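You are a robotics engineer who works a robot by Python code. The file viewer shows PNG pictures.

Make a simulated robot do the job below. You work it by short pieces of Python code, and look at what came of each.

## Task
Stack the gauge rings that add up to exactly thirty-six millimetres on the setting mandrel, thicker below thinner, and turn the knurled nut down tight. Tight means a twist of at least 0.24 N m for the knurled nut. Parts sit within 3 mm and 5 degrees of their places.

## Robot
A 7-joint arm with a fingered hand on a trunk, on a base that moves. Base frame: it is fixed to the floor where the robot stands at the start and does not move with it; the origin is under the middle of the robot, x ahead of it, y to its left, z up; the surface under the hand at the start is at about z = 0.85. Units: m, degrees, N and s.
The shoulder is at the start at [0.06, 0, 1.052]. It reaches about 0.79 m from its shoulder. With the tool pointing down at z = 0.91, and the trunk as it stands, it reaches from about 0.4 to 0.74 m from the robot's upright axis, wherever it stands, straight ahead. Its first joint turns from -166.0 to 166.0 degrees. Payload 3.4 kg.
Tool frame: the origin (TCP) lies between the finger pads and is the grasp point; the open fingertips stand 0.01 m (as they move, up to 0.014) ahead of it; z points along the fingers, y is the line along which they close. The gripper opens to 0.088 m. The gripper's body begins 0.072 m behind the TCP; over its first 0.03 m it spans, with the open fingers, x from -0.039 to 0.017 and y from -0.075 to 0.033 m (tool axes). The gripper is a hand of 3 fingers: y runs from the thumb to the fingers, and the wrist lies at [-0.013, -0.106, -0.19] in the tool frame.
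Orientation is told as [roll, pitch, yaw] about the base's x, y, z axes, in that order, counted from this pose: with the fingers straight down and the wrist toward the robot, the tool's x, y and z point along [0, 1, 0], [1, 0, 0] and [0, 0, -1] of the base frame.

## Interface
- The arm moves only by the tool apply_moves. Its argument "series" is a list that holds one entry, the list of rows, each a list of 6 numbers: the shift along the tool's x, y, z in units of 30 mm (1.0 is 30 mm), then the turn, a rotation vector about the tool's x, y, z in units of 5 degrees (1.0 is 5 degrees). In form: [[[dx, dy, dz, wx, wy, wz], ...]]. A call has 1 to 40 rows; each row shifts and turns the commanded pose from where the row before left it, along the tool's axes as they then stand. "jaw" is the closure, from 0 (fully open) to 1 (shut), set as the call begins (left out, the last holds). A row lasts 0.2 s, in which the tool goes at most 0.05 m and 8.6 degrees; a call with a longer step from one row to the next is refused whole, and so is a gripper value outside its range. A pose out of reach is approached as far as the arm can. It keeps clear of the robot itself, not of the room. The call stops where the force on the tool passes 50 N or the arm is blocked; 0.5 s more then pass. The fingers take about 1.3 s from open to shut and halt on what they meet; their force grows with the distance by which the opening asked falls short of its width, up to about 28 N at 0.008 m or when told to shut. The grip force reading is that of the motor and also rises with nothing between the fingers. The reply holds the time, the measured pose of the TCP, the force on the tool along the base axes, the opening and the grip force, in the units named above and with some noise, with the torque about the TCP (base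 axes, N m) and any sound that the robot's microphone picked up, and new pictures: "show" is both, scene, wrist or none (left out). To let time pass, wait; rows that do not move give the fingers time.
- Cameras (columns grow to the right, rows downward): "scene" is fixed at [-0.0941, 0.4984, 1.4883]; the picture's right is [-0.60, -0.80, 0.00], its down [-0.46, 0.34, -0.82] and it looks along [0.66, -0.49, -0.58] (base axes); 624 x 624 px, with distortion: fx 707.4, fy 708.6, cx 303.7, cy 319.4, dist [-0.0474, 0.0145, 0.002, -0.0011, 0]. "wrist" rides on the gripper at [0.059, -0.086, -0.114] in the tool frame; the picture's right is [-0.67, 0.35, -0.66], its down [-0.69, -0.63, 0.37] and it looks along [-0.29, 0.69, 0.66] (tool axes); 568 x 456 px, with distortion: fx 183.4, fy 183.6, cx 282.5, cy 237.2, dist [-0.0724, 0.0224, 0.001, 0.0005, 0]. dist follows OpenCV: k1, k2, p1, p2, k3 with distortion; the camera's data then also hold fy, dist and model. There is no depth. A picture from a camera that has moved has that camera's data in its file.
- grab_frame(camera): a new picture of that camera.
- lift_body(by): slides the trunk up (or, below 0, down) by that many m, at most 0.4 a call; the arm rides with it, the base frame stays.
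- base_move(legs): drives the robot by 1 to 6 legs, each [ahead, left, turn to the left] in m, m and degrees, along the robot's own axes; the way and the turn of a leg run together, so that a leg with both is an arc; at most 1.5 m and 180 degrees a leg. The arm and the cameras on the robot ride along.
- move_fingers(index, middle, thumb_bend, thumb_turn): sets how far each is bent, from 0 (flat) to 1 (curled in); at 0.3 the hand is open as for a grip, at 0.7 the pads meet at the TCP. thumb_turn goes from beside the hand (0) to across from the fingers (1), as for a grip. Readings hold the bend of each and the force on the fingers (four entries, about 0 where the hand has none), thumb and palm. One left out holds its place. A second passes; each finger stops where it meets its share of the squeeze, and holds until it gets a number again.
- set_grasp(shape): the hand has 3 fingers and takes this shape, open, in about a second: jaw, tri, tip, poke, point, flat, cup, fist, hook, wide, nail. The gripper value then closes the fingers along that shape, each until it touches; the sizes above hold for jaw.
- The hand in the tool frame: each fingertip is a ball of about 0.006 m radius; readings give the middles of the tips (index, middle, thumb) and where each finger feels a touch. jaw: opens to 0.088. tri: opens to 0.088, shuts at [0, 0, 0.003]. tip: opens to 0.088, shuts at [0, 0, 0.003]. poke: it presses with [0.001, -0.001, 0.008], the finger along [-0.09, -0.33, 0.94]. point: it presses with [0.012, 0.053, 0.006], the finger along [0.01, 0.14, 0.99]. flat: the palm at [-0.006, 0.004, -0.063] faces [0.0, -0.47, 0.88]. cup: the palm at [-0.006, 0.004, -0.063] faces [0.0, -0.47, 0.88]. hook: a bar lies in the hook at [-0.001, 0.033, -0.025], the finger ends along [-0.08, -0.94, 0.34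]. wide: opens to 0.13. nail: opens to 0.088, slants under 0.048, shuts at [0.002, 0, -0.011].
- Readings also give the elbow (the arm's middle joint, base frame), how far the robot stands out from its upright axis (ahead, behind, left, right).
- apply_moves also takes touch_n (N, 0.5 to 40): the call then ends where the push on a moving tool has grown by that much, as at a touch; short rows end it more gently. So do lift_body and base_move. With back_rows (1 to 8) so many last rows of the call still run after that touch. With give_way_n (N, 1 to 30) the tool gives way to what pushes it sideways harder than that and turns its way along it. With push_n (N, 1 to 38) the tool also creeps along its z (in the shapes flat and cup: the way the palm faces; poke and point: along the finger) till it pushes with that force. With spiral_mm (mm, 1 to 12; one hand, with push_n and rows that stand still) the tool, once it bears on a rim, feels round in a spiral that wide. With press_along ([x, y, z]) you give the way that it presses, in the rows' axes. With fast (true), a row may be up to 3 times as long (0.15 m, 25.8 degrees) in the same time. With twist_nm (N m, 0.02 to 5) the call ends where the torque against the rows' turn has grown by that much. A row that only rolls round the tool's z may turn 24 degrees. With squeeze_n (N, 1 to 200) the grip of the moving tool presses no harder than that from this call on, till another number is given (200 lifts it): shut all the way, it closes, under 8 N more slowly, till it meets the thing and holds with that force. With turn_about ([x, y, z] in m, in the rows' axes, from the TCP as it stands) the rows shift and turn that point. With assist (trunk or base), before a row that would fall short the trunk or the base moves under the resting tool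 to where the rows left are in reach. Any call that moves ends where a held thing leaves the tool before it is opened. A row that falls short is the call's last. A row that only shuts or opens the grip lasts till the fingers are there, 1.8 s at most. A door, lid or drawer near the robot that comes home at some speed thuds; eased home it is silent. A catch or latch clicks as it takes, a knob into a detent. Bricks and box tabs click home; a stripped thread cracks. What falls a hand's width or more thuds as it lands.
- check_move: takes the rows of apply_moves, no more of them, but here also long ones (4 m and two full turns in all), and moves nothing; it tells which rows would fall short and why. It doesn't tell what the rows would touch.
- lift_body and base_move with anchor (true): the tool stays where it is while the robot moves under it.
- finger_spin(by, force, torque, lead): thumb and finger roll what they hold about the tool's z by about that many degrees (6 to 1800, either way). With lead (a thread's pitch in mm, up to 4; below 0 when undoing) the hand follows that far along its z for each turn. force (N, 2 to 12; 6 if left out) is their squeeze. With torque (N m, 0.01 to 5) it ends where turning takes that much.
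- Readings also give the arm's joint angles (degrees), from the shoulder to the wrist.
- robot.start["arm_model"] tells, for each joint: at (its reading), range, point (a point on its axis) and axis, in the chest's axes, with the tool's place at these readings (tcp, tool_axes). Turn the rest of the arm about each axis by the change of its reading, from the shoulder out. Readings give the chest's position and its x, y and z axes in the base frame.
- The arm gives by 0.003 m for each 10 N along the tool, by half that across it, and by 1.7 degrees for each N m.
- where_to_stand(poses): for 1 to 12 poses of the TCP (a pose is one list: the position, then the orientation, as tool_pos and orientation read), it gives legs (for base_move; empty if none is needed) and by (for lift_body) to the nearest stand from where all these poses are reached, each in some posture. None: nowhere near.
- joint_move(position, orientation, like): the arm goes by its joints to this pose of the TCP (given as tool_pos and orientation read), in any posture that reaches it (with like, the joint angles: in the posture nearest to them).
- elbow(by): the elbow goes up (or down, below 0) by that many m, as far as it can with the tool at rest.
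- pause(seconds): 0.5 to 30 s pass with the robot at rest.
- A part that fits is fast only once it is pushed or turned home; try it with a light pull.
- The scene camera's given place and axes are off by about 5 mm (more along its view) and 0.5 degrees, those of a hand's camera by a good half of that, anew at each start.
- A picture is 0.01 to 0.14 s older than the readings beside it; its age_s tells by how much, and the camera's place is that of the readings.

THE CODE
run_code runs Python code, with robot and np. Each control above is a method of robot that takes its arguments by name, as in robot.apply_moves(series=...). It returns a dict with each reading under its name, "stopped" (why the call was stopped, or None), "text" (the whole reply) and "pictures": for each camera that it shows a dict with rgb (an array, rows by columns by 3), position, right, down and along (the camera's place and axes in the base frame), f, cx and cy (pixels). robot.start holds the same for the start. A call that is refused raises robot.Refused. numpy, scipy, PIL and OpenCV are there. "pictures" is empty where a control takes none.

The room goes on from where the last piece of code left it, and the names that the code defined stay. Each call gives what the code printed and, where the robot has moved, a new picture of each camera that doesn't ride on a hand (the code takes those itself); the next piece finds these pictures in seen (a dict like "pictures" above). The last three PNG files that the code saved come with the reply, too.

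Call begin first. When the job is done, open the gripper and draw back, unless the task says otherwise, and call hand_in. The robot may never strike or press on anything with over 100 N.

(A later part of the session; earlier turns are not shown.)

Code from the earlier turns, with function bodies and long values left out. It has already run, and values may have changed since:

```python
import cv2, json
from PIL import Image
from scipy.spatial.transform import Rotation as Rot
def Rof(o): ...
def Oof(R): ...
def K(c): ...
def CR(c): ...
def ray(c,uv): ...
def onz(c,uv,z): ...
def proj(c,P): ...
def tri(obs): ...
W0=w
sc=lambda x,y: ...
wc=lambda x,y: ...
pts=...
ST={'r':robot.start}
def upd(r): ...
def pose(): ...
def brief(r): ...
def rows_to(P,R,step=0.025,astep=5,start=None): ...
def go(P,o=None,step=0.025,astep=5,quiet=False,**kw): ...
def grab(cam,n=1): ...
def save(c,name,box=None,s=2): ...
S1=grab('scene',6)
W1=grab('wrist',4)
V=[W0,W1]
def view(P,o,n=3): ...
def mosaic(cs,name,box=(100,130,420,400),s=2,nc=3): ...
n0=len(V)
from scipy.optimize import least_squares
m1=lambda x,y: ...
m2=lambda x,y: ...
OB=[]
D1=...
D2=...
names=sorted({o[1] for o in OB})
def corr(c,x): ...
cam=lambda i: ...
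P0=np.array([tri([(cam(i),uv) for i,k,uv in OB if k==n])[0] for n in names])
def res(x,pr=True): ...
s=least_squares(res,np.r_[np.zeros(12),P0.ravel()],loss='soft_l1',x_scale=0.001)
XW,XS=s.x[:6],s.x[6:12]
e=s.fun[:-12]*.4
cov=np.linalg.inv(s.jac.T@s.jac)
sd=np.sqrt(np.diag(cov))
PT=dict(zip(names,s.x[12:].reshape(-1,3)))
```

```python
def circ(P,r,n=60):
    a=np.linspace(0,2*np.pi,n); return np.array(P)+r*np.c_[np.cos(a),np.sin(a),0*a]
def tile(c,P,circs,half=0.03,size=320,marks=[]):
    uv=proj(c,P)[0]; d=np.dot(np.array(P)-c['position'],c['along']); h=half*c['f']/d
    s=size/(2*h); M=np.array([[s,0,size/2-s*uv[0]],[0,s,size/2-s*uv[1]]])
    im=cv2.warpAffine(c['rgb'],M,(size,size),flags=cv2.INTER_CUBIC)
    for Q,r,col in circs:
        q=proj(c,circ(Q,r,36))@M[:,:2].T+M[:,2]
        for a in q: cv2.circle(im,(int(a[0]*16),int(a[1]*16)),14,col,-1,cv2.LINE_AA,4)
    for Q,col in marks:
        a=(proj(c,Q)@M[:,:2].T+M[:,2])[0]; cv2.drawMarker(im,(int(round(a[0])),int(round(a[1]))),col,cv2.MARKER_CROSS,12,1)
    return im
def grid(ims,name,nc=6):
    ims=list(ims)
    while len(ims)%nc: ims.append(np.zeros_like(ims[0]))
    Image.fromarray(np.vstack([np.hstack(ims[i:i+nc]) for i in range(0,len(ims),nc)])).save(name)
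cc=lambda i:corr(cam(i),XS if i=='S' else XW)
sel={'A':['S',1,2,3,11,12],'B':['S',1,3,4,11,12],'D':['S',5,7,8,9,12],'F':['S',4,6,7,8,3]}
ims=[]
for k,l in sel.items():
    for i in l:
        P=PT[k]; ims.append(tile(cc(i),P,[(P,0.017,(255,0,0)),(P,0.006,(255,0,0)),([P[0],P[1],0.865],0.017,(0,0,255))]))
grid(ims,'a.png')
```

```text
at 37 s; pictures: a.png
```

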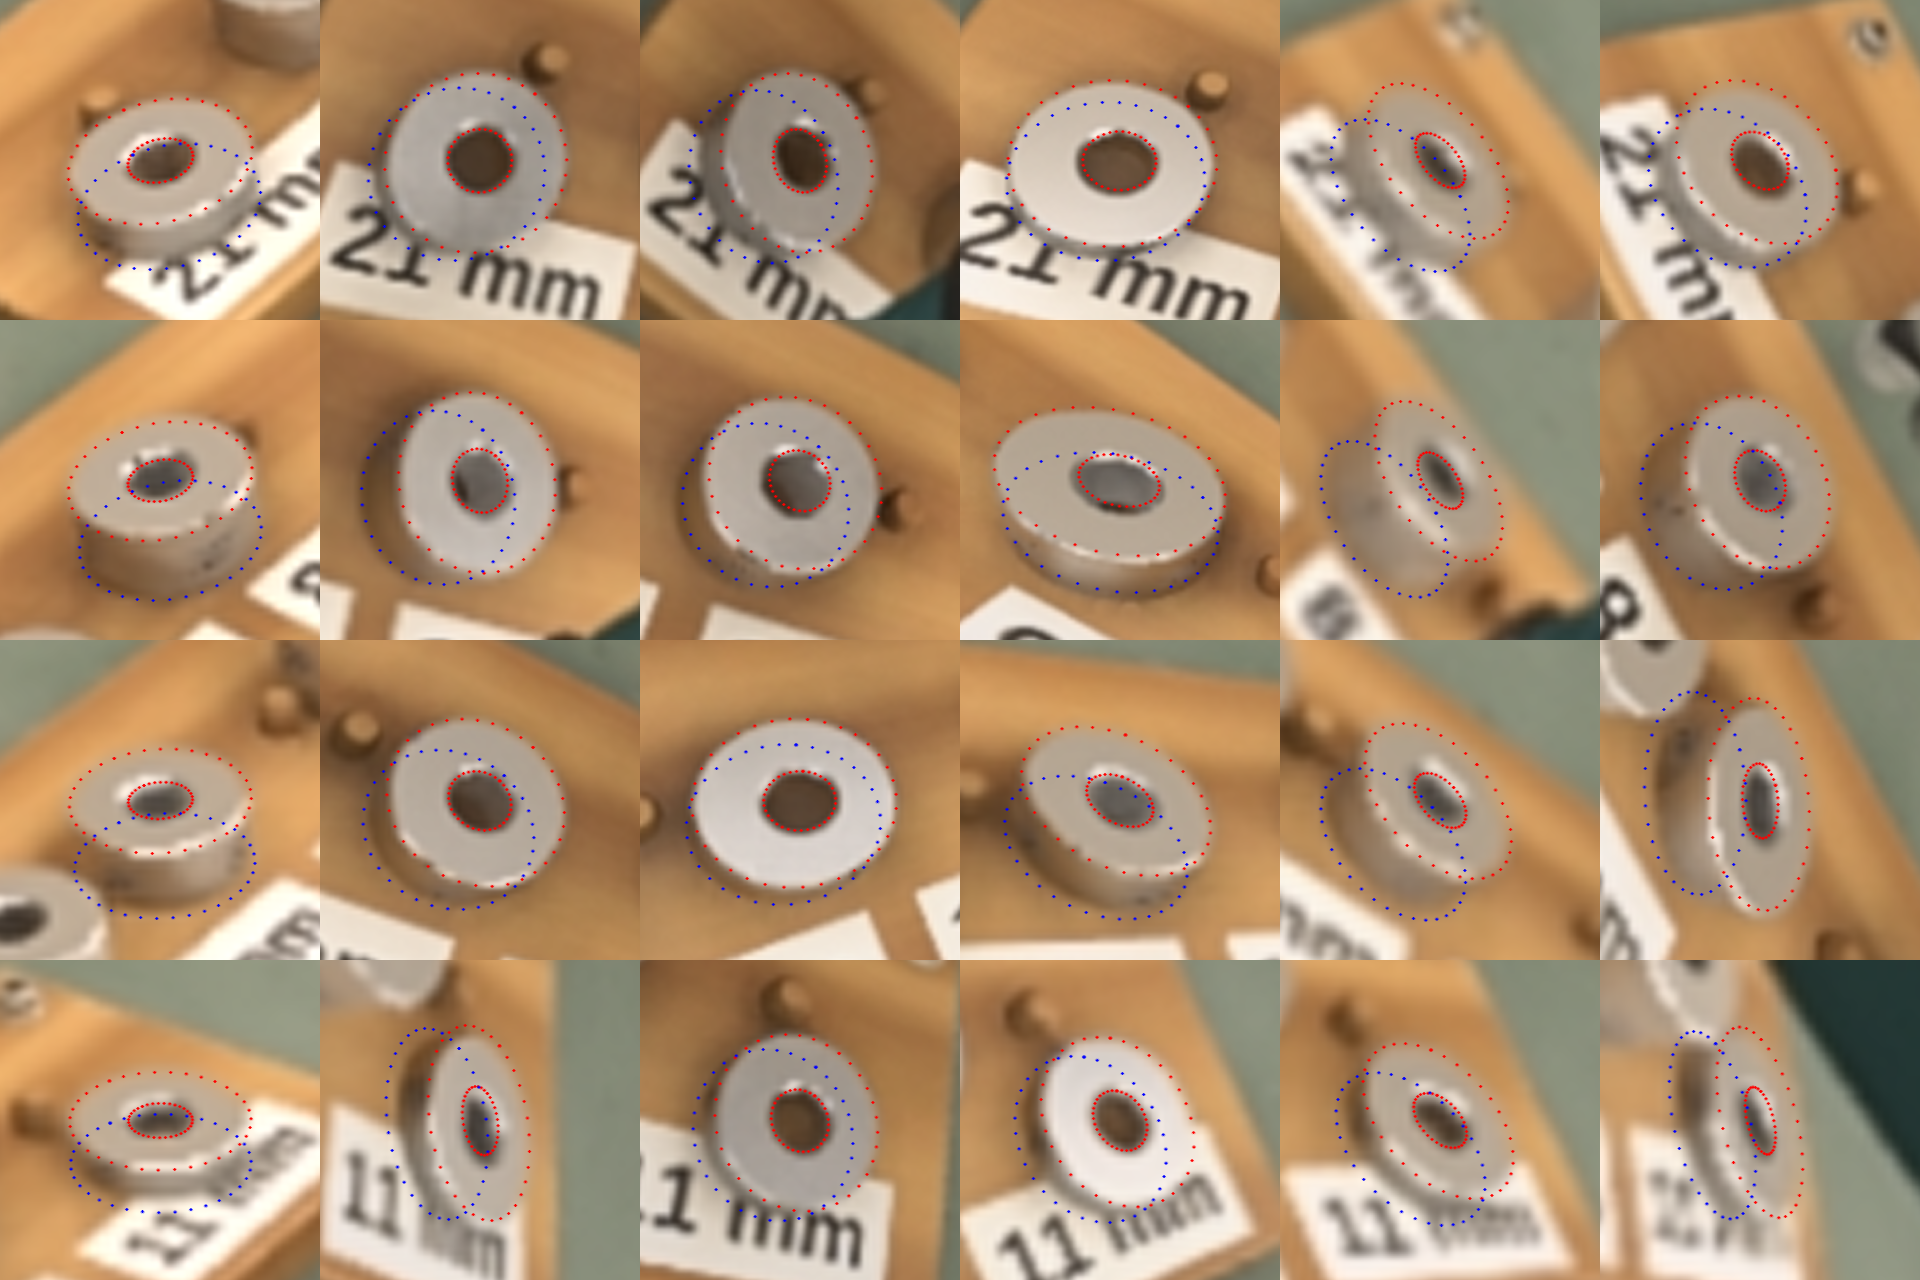

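```python
def goto(P,o=None,tol=0.0005,n=3,quiet=True,**kw):
    P=np.array(P,float)
    if o is None: o=ST['r']['orientation']
    r=go(P,o,quiet=True,**kw)
    for i in range(n):
        if r['stopped']: break
        p,R=pose()
        if np.linalg.norm(p-P)<tol and np.degrees(np.linalg.norm(Rot.from_matrix(R.T@Rof(o)).as_rotvec()))<0.35: break
        r=go(P,o,quiet=True)
    if not quiet or r['stopped']: brief(r)
    return r
def shift(d,step=0.025,**kw):
    p,R=pose(); return upd(robot.apply_moves(series=[rows_to(p+np.array(d),R,step)],**kw))
def meanF(s=0.6):
    r=upd(robot.pause(seconds=s)); return np.array(r['wrist_force'])
def probe(x,y,z0,depth=0.016,yaw=0,zs=0.925):
    p,_=pose()
    goto([x,y,max(zs,z0)],[0,0,yaw],tol=0.002)
    goto([x,y,z0],[0,0,yaw])
    f0=meanF()
    r=shift([0,0,-depth],step=0.0008,touch_n=2)
    st=r['stopped']; f=meanF()-f0; p,R=pose()
    print('probe',np.round(p,4),'dF',np.round(f,1),st, ST['r']['fingertips'][0])
    shift([0,0,0.01],step=0.005); p1,_=pose(); shift([0,0,max(zs,z0)-p1[2]])
    return p,f
r=upd(robot.set_grasp(shape='poke')); print(r['text'])
TZ={}
TZ['B']=probe(PT['B'][0]-0.0105,PT['B'][1],0.899,0.02)
TZ['bB']=probe(0.605,0.215,0.883,0.02)
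```

```text
clock: 38.4
tool_pos: [0.5499, 0.2206, 0.9383]
orientation: [0.2, 0.0, 45.0]
wrist_force: [-0.3, -0.2, 0.9]
moment: [-0.03, 0.02, 0.01]
width: 0.0
grip_force: 0.1
shape: poke
bend: [0.69, 0.9, 1.0, 0.9]
finger forces: [0.0, 0.0, 0.0, 0.0, 0.0, 0.0]
fingertips: [[0.0009, 0.0033, 0.004], [-0.0072, -0.0031, -0.0349], [0.0108, 0.0012, -0.0323]]
joint angles: [1.7, 33.1, 25.5, 90.4, 8.0, 26.3, -35.0]
elbow: [0.2283, 0.014, 1.255]
trunk travel left (down, up): [-0.525, 0.065]
robot x, y, heading: [-0.0005, 0.0022, 0.2]
stands out: [0.59, 0.245, 0.257, 0.236]
chest position: [0.0001, 0.0015, 1.0511]
chest axes: [[1.0, 0.0, 0.0001], [0.0, 1.0, -0.0007], [-0.0001, 0.0007, 1.0]]
probe [0.5923 0.2603 0.89  ] dF [-0.7 -0.6  1. ] stopped in row 15: the force on the tool changed by as much as was asked; the commanded pose now lies on the row's line, as far along as the tool got [0.0021, -0.0003, 0.0024]
probe [0.6052 0.215  0.8738] dF [-0.5  1.3  0.1] stopped in row 16: the force on the tool changed by as much as was asked; the commanded pose now lies on the row's line, as far along as the tool got [0.0018, -0.0014, 0.0023]
at 64 s; pictures: scene
```

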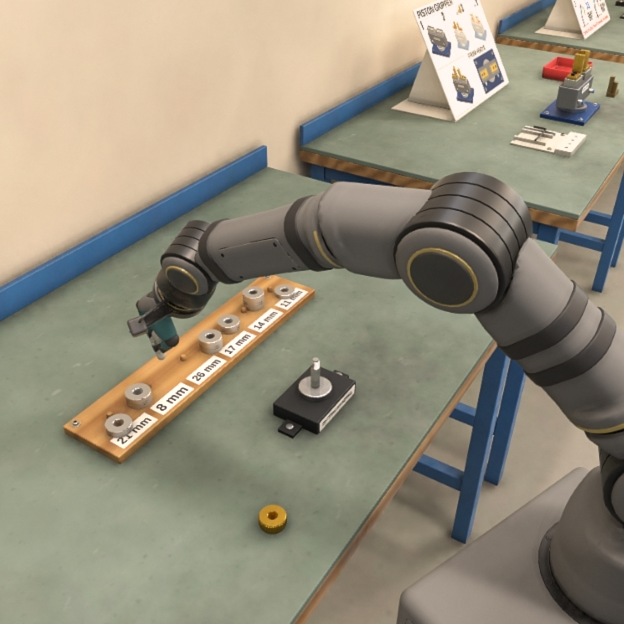

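```python
TZ['A']=probe(PT['A'][0]-0.0105,PT['A'][1],0.894,0.02)
TZ['bA']=probe(0.578,0.333,0.882,0.02)
TZ['D']=probe(PT['D'][0]-0.0105,PT['D'][1],0.897,0.02)
TZ['bD']=probe(0.662,0.040,0.882,0.02)
TZ['F']=probe(PT['F'][0]-0.0105,PT['F'][1],0.891,0.02)
TZ['bF']=probe(0.676,-0.018,0.882,0.02)
```

```text
probe [0.5571 0.3028 0.884 ] dF [ 1.3 -0.3  1.8] stopped in row 16: the force on the tool changed by as much as was asked; the commanded pose now lies on the row's line, as far along as the tool got [0.002, 0.0001, 0.0033]
probe [0.5789 0.3323 0.8733] dF [-0.2 -0.1  0.1] stopped in row 15: the force on the tool changed by as much as was asked; the commanded pose now lies on the row's line, as far along as the tool got [0.0025, -0.0001, 0.0012]
probe [0.6623 0.0756 0.8869] dF [-0.5  1.4  2.2] stopped in row 14: the force on the tool changed by as much as was asked; the commanded pose now lies on the row's line, as far along as the tool got [0.0023, -0.0003, 0.0031]
probe [0.6621 0.041  0.8735] dF [1.2 1.8 0.9] stopped in row 13: the force on the tool changed by as much as was asked; the commanded pose now lies on the row's line, as far along as the tool got [0.0017, -0.0008, 0.0036]
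probe [ 0.6916 -0.0451  0.8818] dF [ 0.  -0.7 -0.6] stopped in row 18: the force on the tool changed by as much as was asked; the commanded pose now lies on the row's line, as far along as the tool got [0.0022, 0.0013, 0.0029]
probe [ 0.6745 -0.0175  0.8731] dF [-0.2 -0.6  2.8] stopped in row 12: the force on the tool changed by as much as was asked; the commanded pose now lies on the row's line, as far along as the tool got [0.002, 0.0002, 0.0024]
at 133 s; pictures: scene
```

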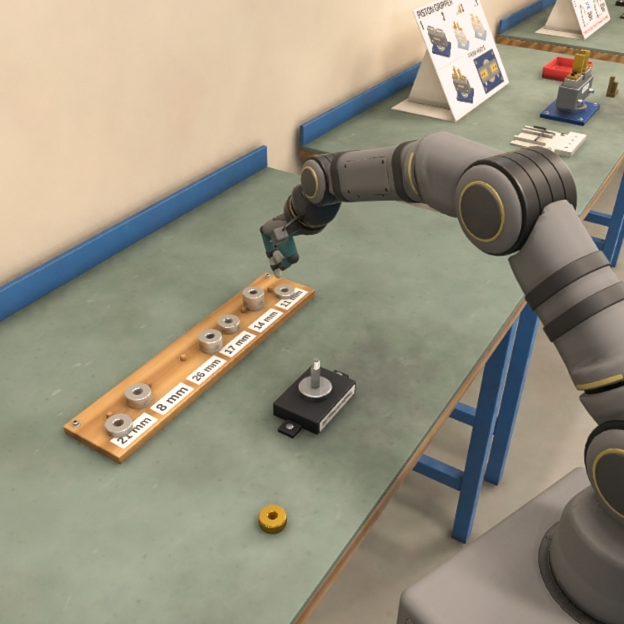

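```python
M=PT['mtop'].copy()
ims=[]
for i in ['S',8,9,10,11,0]:
    c=cc(i)
    ims.append(tile(c,[M[0],M[1],0.90],[(M,0.004,(255,0,0)),([M[0],M[1],0.878],0.02,(0,0,255)),([M[0],M[1],0.878],0.0055,(0,255,0))],half=0.045,size=600))
grid(ims,'a.png',3)
N=PT['nut'];ims=[]
for i in ['S',10,11,0]:
    ims.append(tile(cc(i),N,[(N,0.015,(255,0,0)),(N,0.005,(255,0,0)),([N[0],N[1],0.852],0.015,(0,0,255))],half=0.03,size=450))
grid(ims,'b.png',4)
```

```text
at 133 s; pictures: a.png, b.png
```

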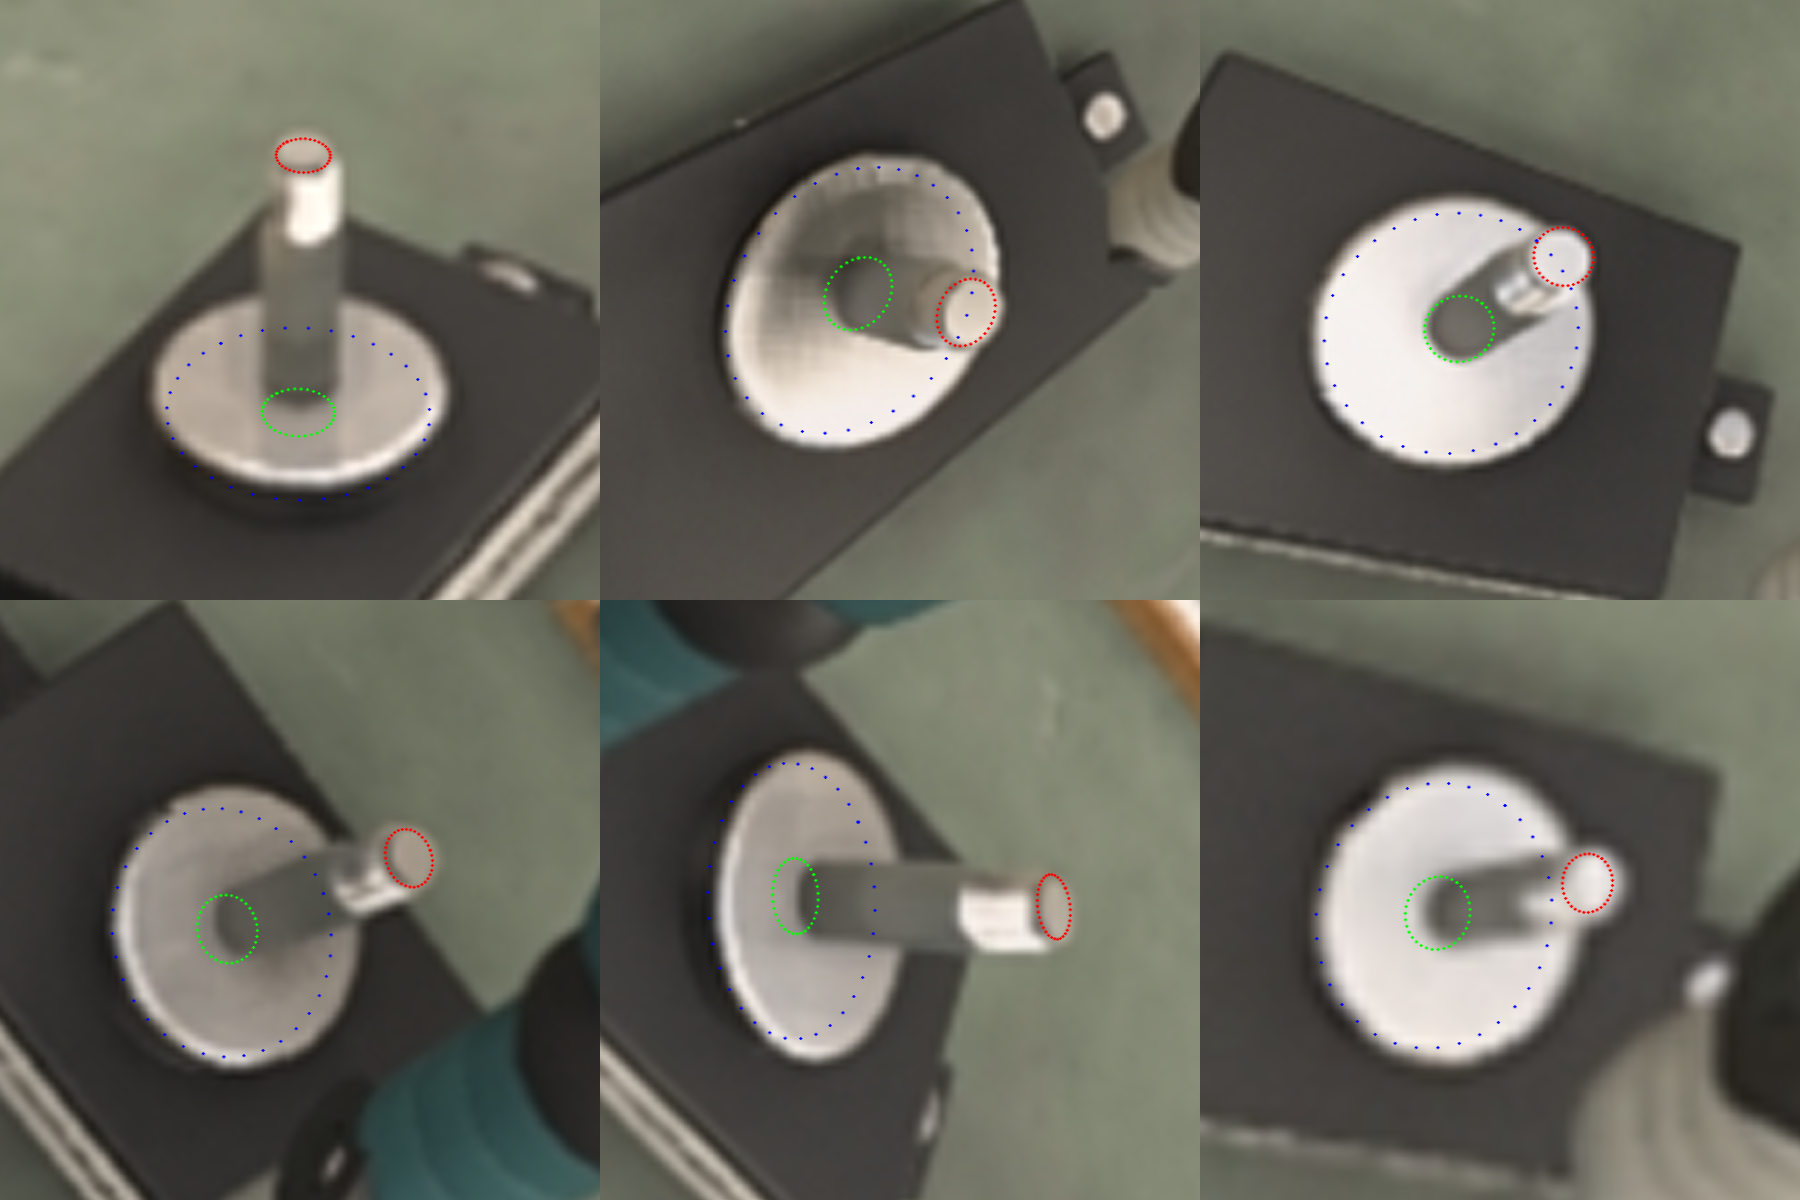

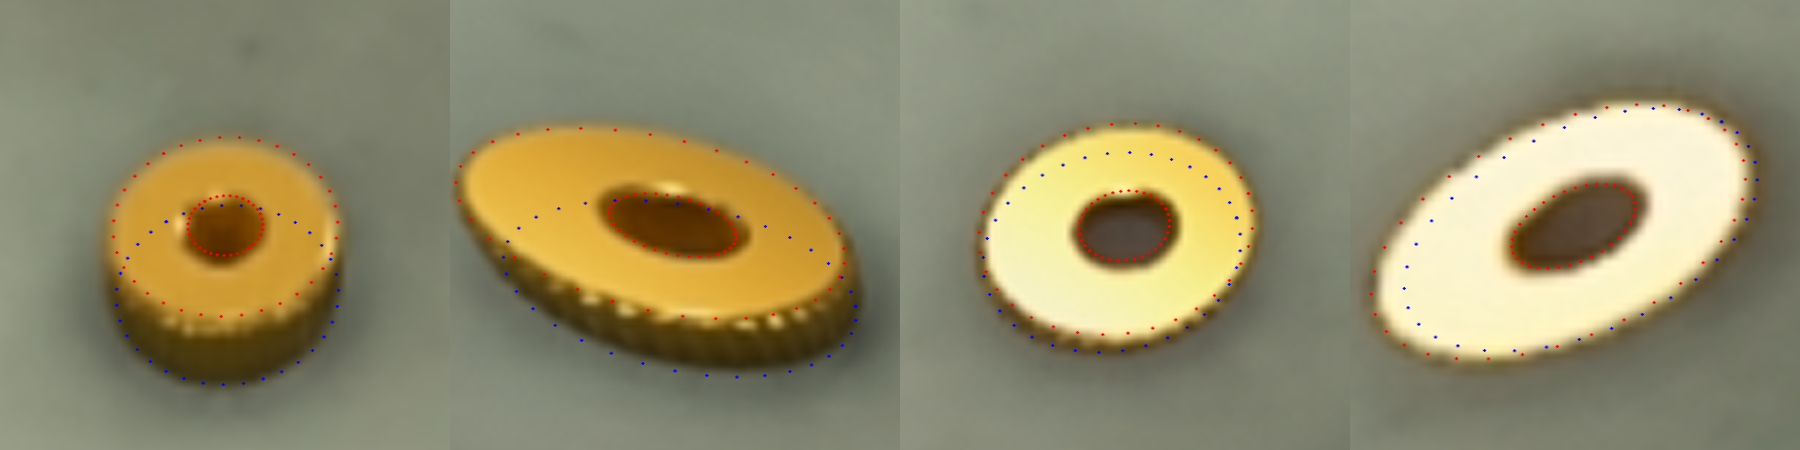

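```python
goto([0.66,-0.0,0.965],[0,0,0],tol=0.003)
TZ['mtop']=probe(M[0],M[1]-0.002,0.945,0.02,zs=0.965)
TZ['flange']=probe(M[0]+0.000,M[1]-0.0195,0.902,0.02,zs=0.965)
```

```text
probe [0.4724 0.0608 0.937 ] dF [-0.8  1.5  2.5] stopped in row 15: the force on the tool changed by as much as was asked; the commanded pose now lies on the row's line, as far along as the tool got [0.0019, 0.0013, 0.0031]
probe [0.4726 0.0469 0.8911] dF [-0.5 -0.6  0.2] stopped in row 19: the force on the tool changed by as much as was asked; the commanded pose now lies on the row's line, as far along as the tool got [0.0025, 0.0012, 0.0021]
at 161 s; pictures: scene
```

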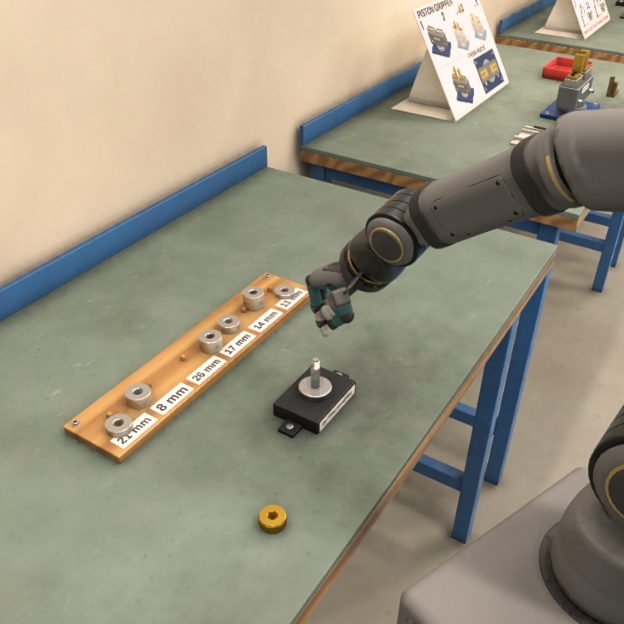

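```python
goto([0.42,0.16,0.965],[0,0,10],tol=0.003)
print(robot.check_move(series=[rows_to(np.array([N[0],N[1],0.86]),Rof([0,0,30]),step=0.05)])['text'])
for i in range(5):
    r=go([0.42,0.16,0.955],[0,0,10])
for i in range(6):
    brief(shift([0,0,-0.003],step=0.001))
```

```text
every row is in reach
fingertips at the last pose, as now bent (base frame): [[0.339, 0.224, 0.857], [0.341, 0.213, 0.899], [0.334, 0.224, 0.893]]
t 163.8 pos [0.4191, 0.162, 0.9565] ori [0.3, 0.1, 10.4] F [0.1, -1.1, 0.0] M [-0.03, 0.0, -0.01] w 0.0 g 0.1 stop None
t 164.5 pos [0.4214, 0.1593, 0.9539] ori [0.0, -0.2, 9.8] F [-0.3, 0.0, -0.4] M [-0.01, 0.03, 0.0] w 0.0 g 0.0 stop None
t 165.0 pos [0.4192, 0.1599, 0.9556] ori [-0.1, 0.4, 9.9] F [0.0, 0.2, -0.6] M [0.0, 0.0, 0.0] w 0.0 g 0.0 stop None
t 165.6 pos [0.4195, 0.1601, 0.9537] ori [0.2, 0.1, 10.4] F [1.2, -0.2, 0.0] M [-0.01, 0.02, 0.03] w 0.0 g 0.1 stop None
t 166.0 pos [0.4207, 0.16, 0.9545] ori [-0.2, -0.4, 9.8] F [0.7, 0.3, 0.4] M [0.0, 0.01, 0.02] w 0.0 g 0.0 stop None
t 167.2 pos [0.4221, 0.1592, 0.9518] ori [-0.3, -0.4, 9.9] F [-0.1, 0.5, 0.0] M [0.01, -0.02, 0.02] w 0.0 g 0.0 stop None
t 168.1 pos [0.4205, 0.1593, 0.9502] ori [-0.2, -0.4, 9.8] F [0.4, 0.6, -0.6] M [0.03, -0.03, -0.02] w 0.0 g 0.1 stop None
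t 169.3 pos [0.4205, 0.1594, 0.946] ori [-0.2, -0.4, 9.8] F [0.2, -0.4, -0.5] M [-0.03, -0.02, 0.0] w 0.0 g 0.0 stop None
t 170.3 pos [0.4202, 0.161, 0.9429] ori [-0.3, -0.4, 9.9] F [0.2, 0.2, 1.0] M [0.02, 0.01, 0.0] w 0.0 g 0.0 stop None
t 171.2 pos [0.4207, 0.1594, 0.94] ori [-0.3, -0.4, 9.9] F [-0.7, 0.0, -1.1] M [-0.02, -0.01, 0.03] w 0.0 g 0.1 stop None
t 172.5 pos [0.42, 0.1598, 0.937] ori [-0.3, -0.4, 9.8] F [0.2, 0.2, 0.0] M [-0.04, 0.01, -0.03] w 0.0 g 0.0 stop None
at 173 s; pictures: scene
```

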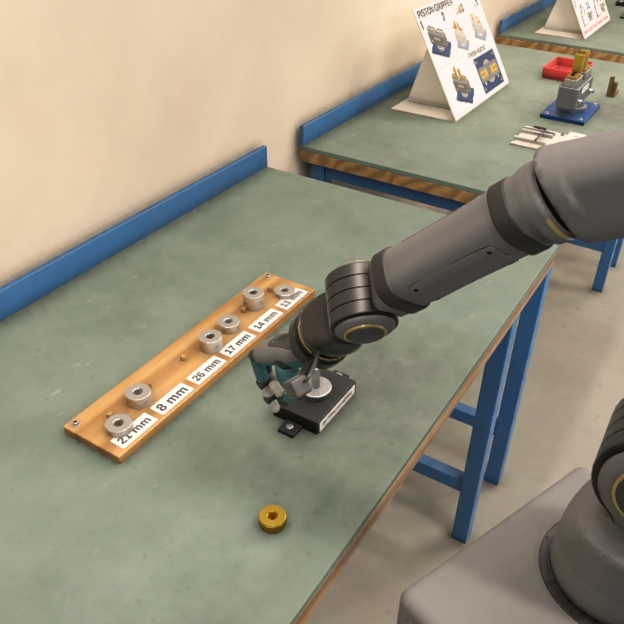

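```python
def ecc(a,b,box):
    g=lambda c:cv2.cvtColor(c['fl'].astype(np.float32),cv2.COLOR_RGB2GRAY)[box[1]:box[3],box[0]:box[2]]
    Wm=np.eye(2,3,dtype=np.float32)
    _,Wm=cv2.findTransformECC(g(a),g(b),Wm,cv2.MOTION_TRANSLATION,(3,100,1e-6),None,3); return Wm[:,2]
c0=grab('wrist',2); u=proj(c0,N)[0]; print(u); box=[int(u[0]-35),int(u[1]-35),int(u[0]+35),int(u[1]+35)]
for i in range(8):
    if i<3: r=upd(robot.apply_moves(series=[[[0,0,0,0,0,0]]*2]))
    else: r=upd(robot.apply_moves(series=[[[0,0,-.1,0,0,0],[0,0,.1,0,0,0],[0]*6]]))
    c=grab('wrist',2)
    print(r['tool_pos'],r['orientation'],np.round(c['position'],4),'pred',np.round(proj(c,N)[0]-u,2),'seen',np.round(ecc(c0,c,box),2))
```

```text
[115.91091756 299.20821652]
[0.42, 0.1598, 0.9369] [-0.3, -0.4, 9.9] [0.3243 0.2039 1.0495] pred [ 0.16 -0.11] seen [ 0.23 -0.03]
[0.42, 0.1598, 0.937] [-0.3, -0.4, 9.9] [0.3244 0.2039 1.0495] pred [ 0. -0.] seen [ 0.18 -0.01]
[0.42, 0.1598, 0.937] [-0.3, -0.4, 9.9] [0.3244 0.2039 1.0495] pred [ 0. -0.] seen [ 0.17 -0.01]
[0.4203, 0.159, 0.9382] [-0.3, -0.4, 9.9] [0.3257 0.2026 1.0526] pred [-3.21  0.84] seen [-0.36 -0.3 ]
[0.4223, 0.1594, 0.9384] [-0.3, -0.4, 9.8] [0.3267 0.2025 1.0523] pred [-5.19  1.83] seen [-3.05  0.87]
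[0.4228, 0.1583, 0.9383] [-0.2, -0.4, 9.8] [0.3272 0.2034 1.0527] pred [-4.14  3.15] seen [-2.24  1.75]
[0.4212, 0.1584, 0.9374] [-0.3, -0.4, 9.9] [0.3262 0.2048 1.0516] pred [-2.06  2.99] seen [-1.23  0.81]
[0.4209, 0.1612, 0.9394] [-0.3, -0.4, 9.9] [0.3253 0.204  1.0525] pred [-1.31  2.12] seen [-0.38  1.72]
at 178 s; pictures: scene
```

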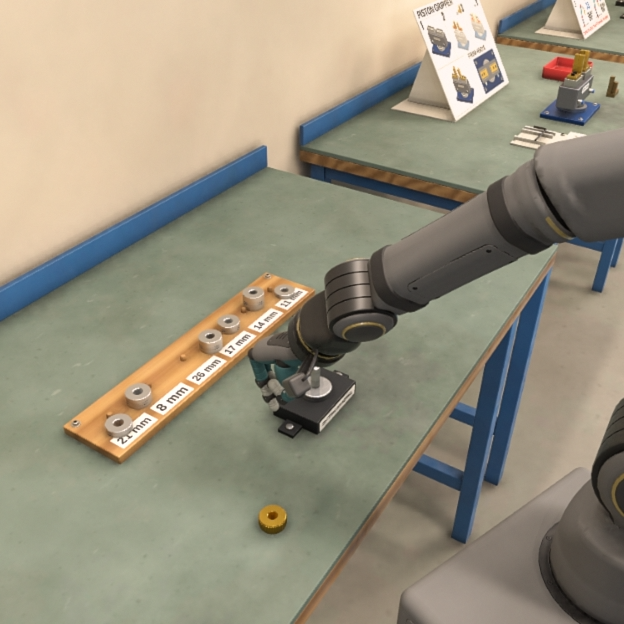

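```python
TZ['nut']=probe(N[0]+0.009,N[1]+0.004,0.884,0.02,yaw=30,zs=0.91)
TZ['table']=probe(N[0]+0.04,N[1]+0.02,0.870,0.02,yaw=30,zs=0.91)
pegs={'pA':[(3,m1(777,198)),(1,wc(423,531)),(2,m1(338,266)),(12,m2(1685,751))],
'pB':[(3,m1(916,257)),(4,m1(1383,144)),(12,m2(1728,835)),(1,wc(523,565))],
'pF':[(6,m1(910,769)),(7,m2(368,178)),(5,m1(383,821))]}
for k,l in pegs.items(): 
    P,e=tri([(cc(i),uv) for i,uv in l]); PT[k]=P; print(k,np.round(P,4),e,np.round(P-PT[k[1]],4))
```

```text
probe [0.3508 0.2251 0.8742] dF [1.  0.9 1.6] stopped in row 16: the force on the tool changed by as much as was asked; the commanded pose now lies on the row's line, as far along as the tool got [0.0025, 0.0012, 0.0021]
probe [0.3796 0.2395 0.8587] dF [ 0.1 -0.3 -0.2] stopped in row 14: the force on the tool changed by as much as was asked; the commanded pose now lies on the row's line, as far along as the tool got [0.0025, 0.0, 0.0025]
pA [0.5932 0.3039 0.8714] [array([ 0.9, -0.5]), array([-0.1, -0.4]), array([0.2, 0.6]), array([-0.7, -0.3])] [ 0.0271  0.0011 -0.0052]
pB [0.6208 0.2368 0.8677] [array([ 1.2, -0.4]), array([-0.2, -1.3]), array([-0.4,  0.7]), array([-0.7,  0.4])] [ 0.019  -0.0223 -0.0121]
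pF [ 0.7231 -0.0301  0.8718] [array([-0.3,  0.1]), array([-0.6, -0.2]), array([0.6, 0.4])] [ 0.0217  0.0143 -0.0026]
at 201 s; pictures: scene
```

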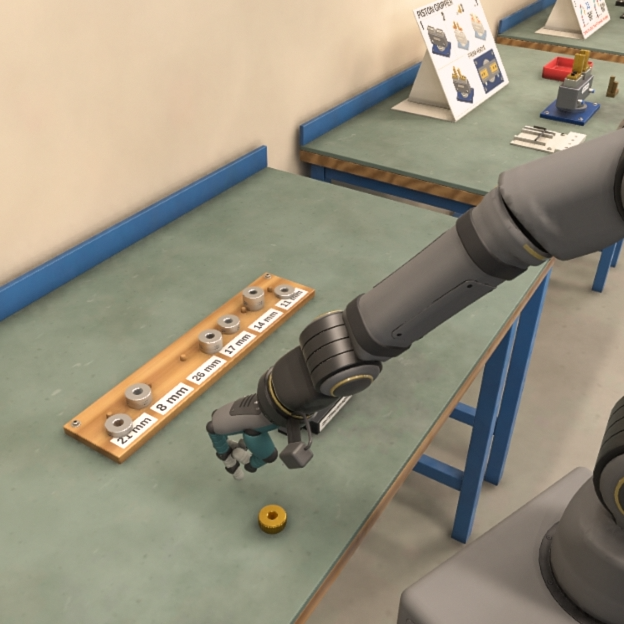

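```python
goto([0.50,0.25,0.96],[0,0,35],tol=0.003)
Z=[[0.]*6]
def jaw(v,n=3,**kw): return upd(robot.apply_moves(series=[Z*n],jaw=v,**kw))
cs=[]
for sh in ['jaw','tri','tip','nail']:
    upd(robot.set_grasp(shape=sh))
    for v in [0.35,0.6]:
        r=jaw(v); print(sh,v,r['width'],r['bend'],r['fingertips'])
    cs.append(grab('wrist')); 
    s_=grab('scene'); cs[-1]['S']=s_
mosaic(cs,'a.png',box=(200,170,400,370),s=2.4,nc=4)
u=proj(cc('S'),pose()[0])[0].astype(int)
mosaic([c['S'] for c in cs],'b.png',box=(u[0]-60,u[1]-90,u[0]+60,u[1]+30),s=4,nc=4)
```

```text
jaw 0.35 0.0557 [0.44, 0.44, 0.45, 0.99] [[0.0043, 0.0336, 0.0026], [-0.0089, 0.0346, 0.0025], [-0.0005, -0.0349, 0.0025]]
jaw 0.6 0.033 [0.55, 0.54, 0.56, 1.0] [[0.005, 0.0233, 0.0032], [-0.0087, 0.0244, 0.0037], [0.0004, -0.0252, 0.0032]]
tri 0.35 0.0599 [0.44, 0.44, 0.43, 0.99] [[0.0069, 0.0337, 0.0043], [-0.0068, 0.0333, 0.0027], [0.0006, -0.0349, 0.0025]]
tri 0.6 0.0343 [0.53, 0.54, 0.54, 1.0] [[0.0071, 0.024, 0.0034], [-0.0072, 0.0227, 0.0031], [-0.0005, -0.0248, 0.0026]]
tip 0.35 0.058 [0.43, 0.93, 0.43, 1.0] [[-0.0001, 0.0344, 0.0028], [-0.0078, -0.0028, -0.0396], [0.0002, -0.0355, 0.0022]]
tip 0.6 0.0361 [0.54, 0.93, 0.53, 1.0] [[0.0002, 0.0233, 0.0024], [-0.0078, -0.0028, -0.0396], [-0.0001, -0.0249, 0.0022]]
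nail 0.35 0.0572 [0.48, 0.93, 0.38, 1.0] [[0.0006, 0.0341, -0.0056], [-0.0078, -0.0028, -0.0396], [-0.0003, -0.0354, -0.0058]]
nail 0.6 0.034 [0.63, 0.93, 0.43, 1.0] [[0.001, 0.0227, -0.0097], [-0.0077, -0.003, -0.0402], [0.0009, -0.0237, -0.0113]]
at 219 s; pictures: scene, a.png, b.png
```

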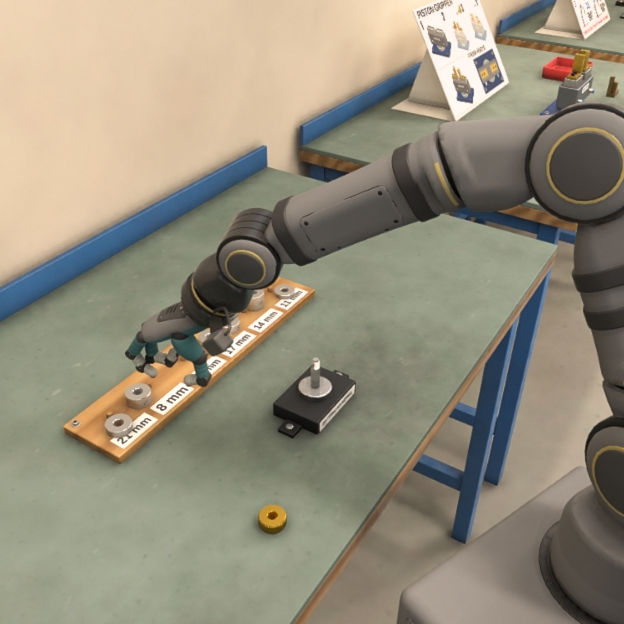

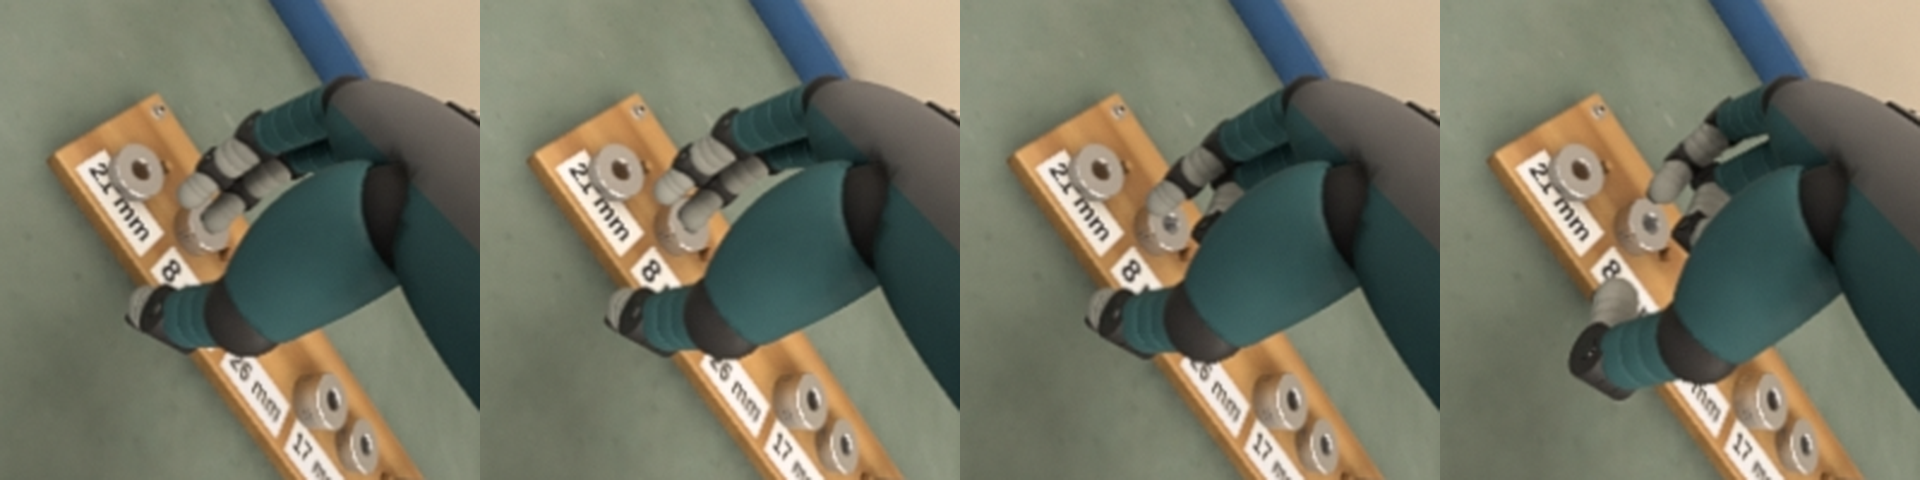

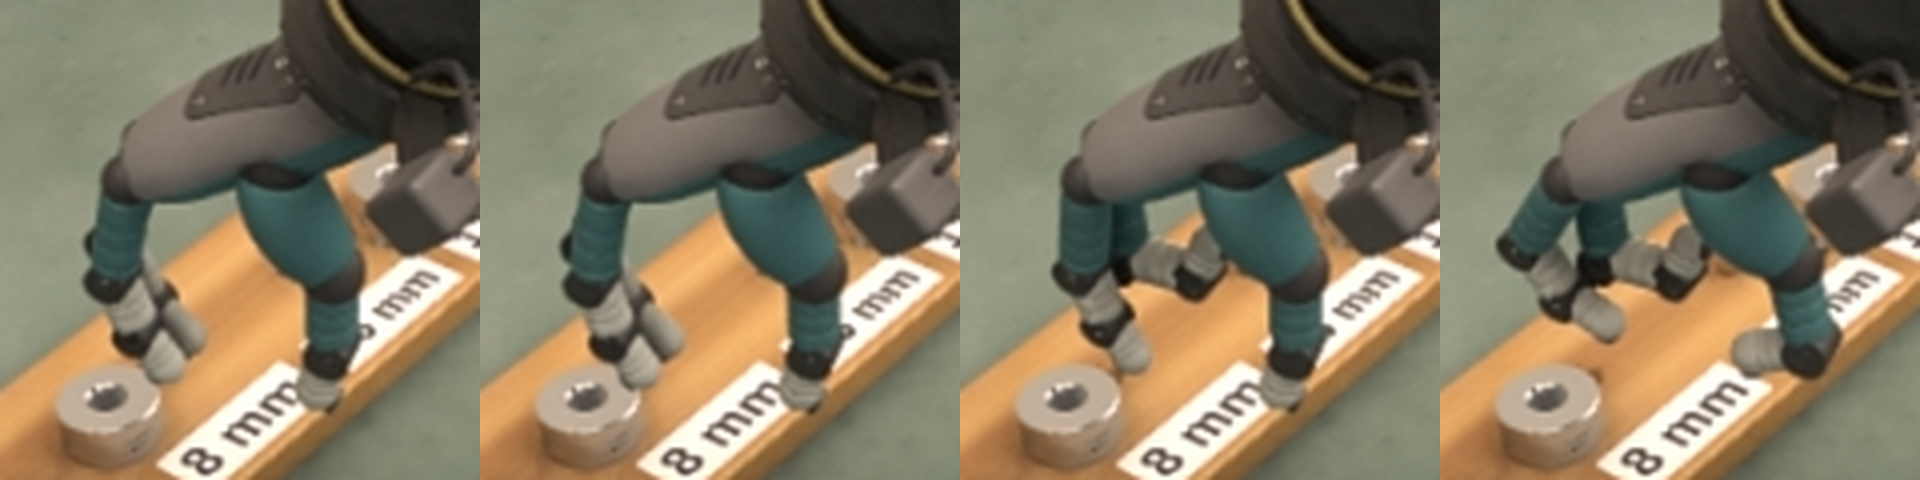

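```python
upd(robot.set_grasp(shape='tri')); jaw(0.32)
B=PT['B']
goto([B[0],B[1],0.915],[0,0,35],tol=0.001,quiet=False)
p,R=pose()
r=upd(robot.apply_moves(series=[rows_to(np.array([B[0],B[1],0.8770]),Rof([0,0,35]),step=0.004)],touch_n=4)); brief(r)
def look(P,circs=[],marks=[],half=0.05,name='a.png',n=3):
    w=corr(grab('wrist',n),XW); s=corr(grab('scene',n),XS)
    grid([tile(w,P,circs,half,700,marks),tile(s,P,circs,half,700,marks)],name,2); return w,s
def tips():
    p,R=pose(); return [p+R@np.array(t) for t in ST['r']['fingertips']]
Bt=np.array([B[0],B[1],0.882])
w,s=look(Bt,[(Bt,0.017,(255,0,0)),(Bt,0.006,(255,0,0))],[(t,(0,255,0)) for t in tips()])
```

```text
t 225.3 pos [0.6036, 0.2584, 0.9132] ori [-0.2, -0.3, 35.1] F [0.6, 0.4, -0.1] M [0.0, -0.01, 0.0] w 0.0616 g 0.1 stop None
t 227.8 pos [0.6009, 0.2592, 0.8796] ori [0.0, 0.3, 35.2] F [-0.7, 0.8, 0.3] M [0.01, 0.0, -0.03] w 0.0616 g 0.0 stop None
at 228 s; pictures: scene, a.png
```

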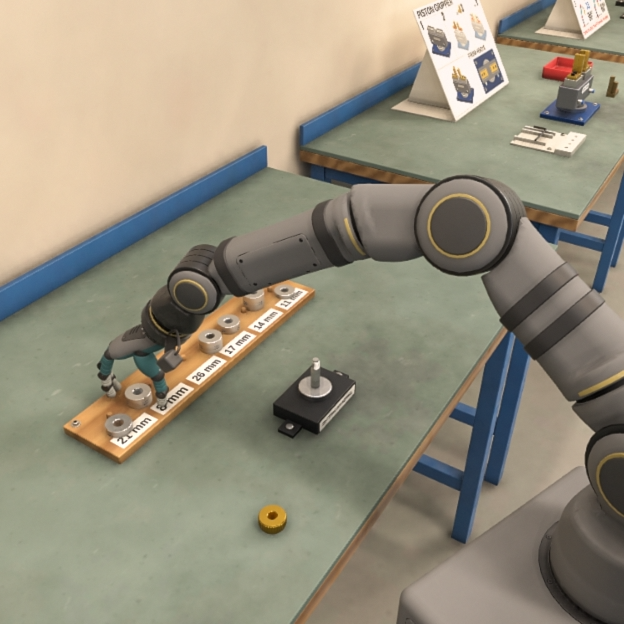

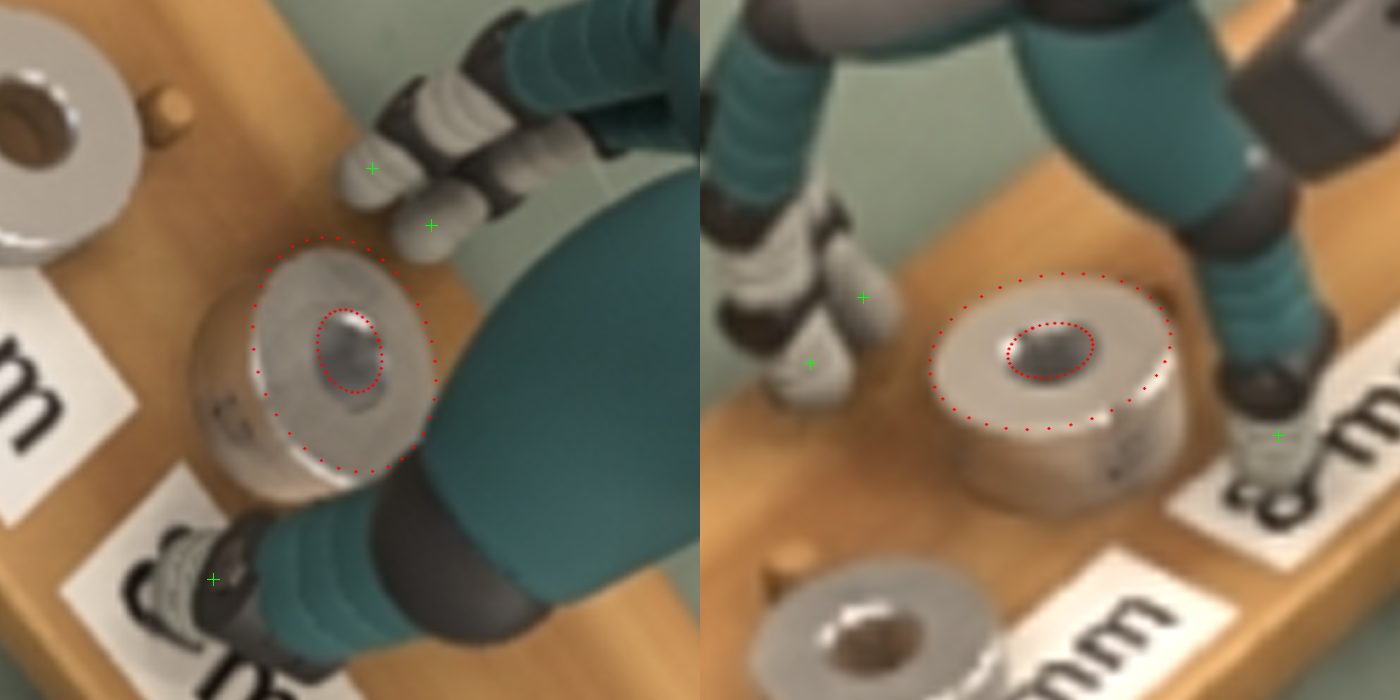

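```python
EST={'p':np.array([0.6012,0.2592,0.8790]),'R':Rof([0,0.2,35.1])}
def sync(g=1.0):
    p,R=pose(); EST['p']=EST['p']+g*(p-EST['p'])
    EST['R']=EST['R']@Rot.from_rotvec(g*Rot.from_matrix(EST['R'].T@R).as_rotvec()).as_matrix()
def mv(P=None,o=None,d=None,step=0.02,astep=4,g=0.3,quiet=False,tail=0,**kw):
    P=EST['p']+np.array(d) if P is None else np.array(P,float)
    R=EST['R'] if o is None else Rof(o)
    rows=rows_to(P,R,step,astep,start=(EST['p'],EST['R']))+Z*tail
    while rows:
        r=upd(robot.apply_moves(series=[rows[:40]],**kw)); rows=rows[40:]
        if r['stopped']: break
    if r['stopped'] or 'push_n' in kw or 'give_way_n' in kw: sync(1.0)
    else:
        EST['p'],EST['R']=P,R; sync(g)
    if not quiet: brief(r)
    return r
mv([B[0]-0.0005,B[1],0.877],[0,0,35],step=0.001,touch_n=4)
r=jaw(1.0,n=6,squeeze_n=14); print(r['text'])
f0=meanF()
r=mv(d=[0,0,0.03],step=0.005); print(meanF(1.0), r['fingertips'],r['finger forces'])
p,R=pose(); Bt=p+np.array([0,0,0.005])
w,s=look(Bt,[(Bt,0.017,(255,0,0)),(Bt,0.006,(255,0,0))],[(t,(0,255,0)) for t in tips()])
```

```text
t 228.7 pos [0.5982, 0.2598, 0.8741] ori [0.0, 0.3, 35.2] F [0.4, 1.2, 0.1] M [0.02, 0.01, -0.01] w 0.0616 g 0.1 stop None
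clock: 231.7
tool_pos: [0.6006, 0.2597, 0.8763]
orientation: [0.1, -0.1, 34.6]
wrist_force: [0.1, 0.5, -0.1]
mean force: [0.17, 0.14, 0.06]
moment: [0.0, -0.01, 0.02]
width: 0.0262
grip_force: 10.2
shape: tri
bend: [0.6, 0.59, 0.56, 1.0]
finger forces: [5.2, 4.0, 0.0, 0.0, 9.0, 0.0]
fingertips: [[0.0077, 0.0168, 0.0028], [-0.0078, 0.0181, 0.0018], [0.0003, -0.0223, 0.002]]
touch: [[0.0066, 0.0122, 0.0032], [-0.0062, 0.0138, 0.0029], [-0.0008, -0.018, 0.0028]]
joint angles: [-3.3, 51.5, 29.5, 74.9, -28.9, 23.2, 3.9]
elbow: [0.2827, 0.0291, 1.1939]
joints allow a turn about the tool's z of: [80.0, -50.0]
trunk travel left (down, up): [-0.527, 0.063]
robot x, y, heading: [-0.0005, 0.0022, 0.2]
stands out: [0.649, 0.245, 0.295, 0.237]
chest position: [-0.0003, 0.0001, 1.0541]
chest axes: [[1.0, 0.0, -0.0001], [0.0, 1.0, -0.0009], [0.0001, 0.0009, 1.0]]
t 234.2 pos [0.6011, 0.259, 0.9072] ori [0.1, -0.1, 34.6] F [-0.4, -0.3, -1.8] M [0.0, -0.02, -0.01] w 0.0253 g 14.2 stop None
[-0.2  0.1 -1. ] [[0.0072, 0.016, 0.0025], [-0.0082, 0.0167, 0.0037], [0.0002, -0.0216, 0.0023]] [7.1, 5.8, 0.0, 0.1, 12.4, 0.0]
at 235 s; pictures: scene, a.png
```

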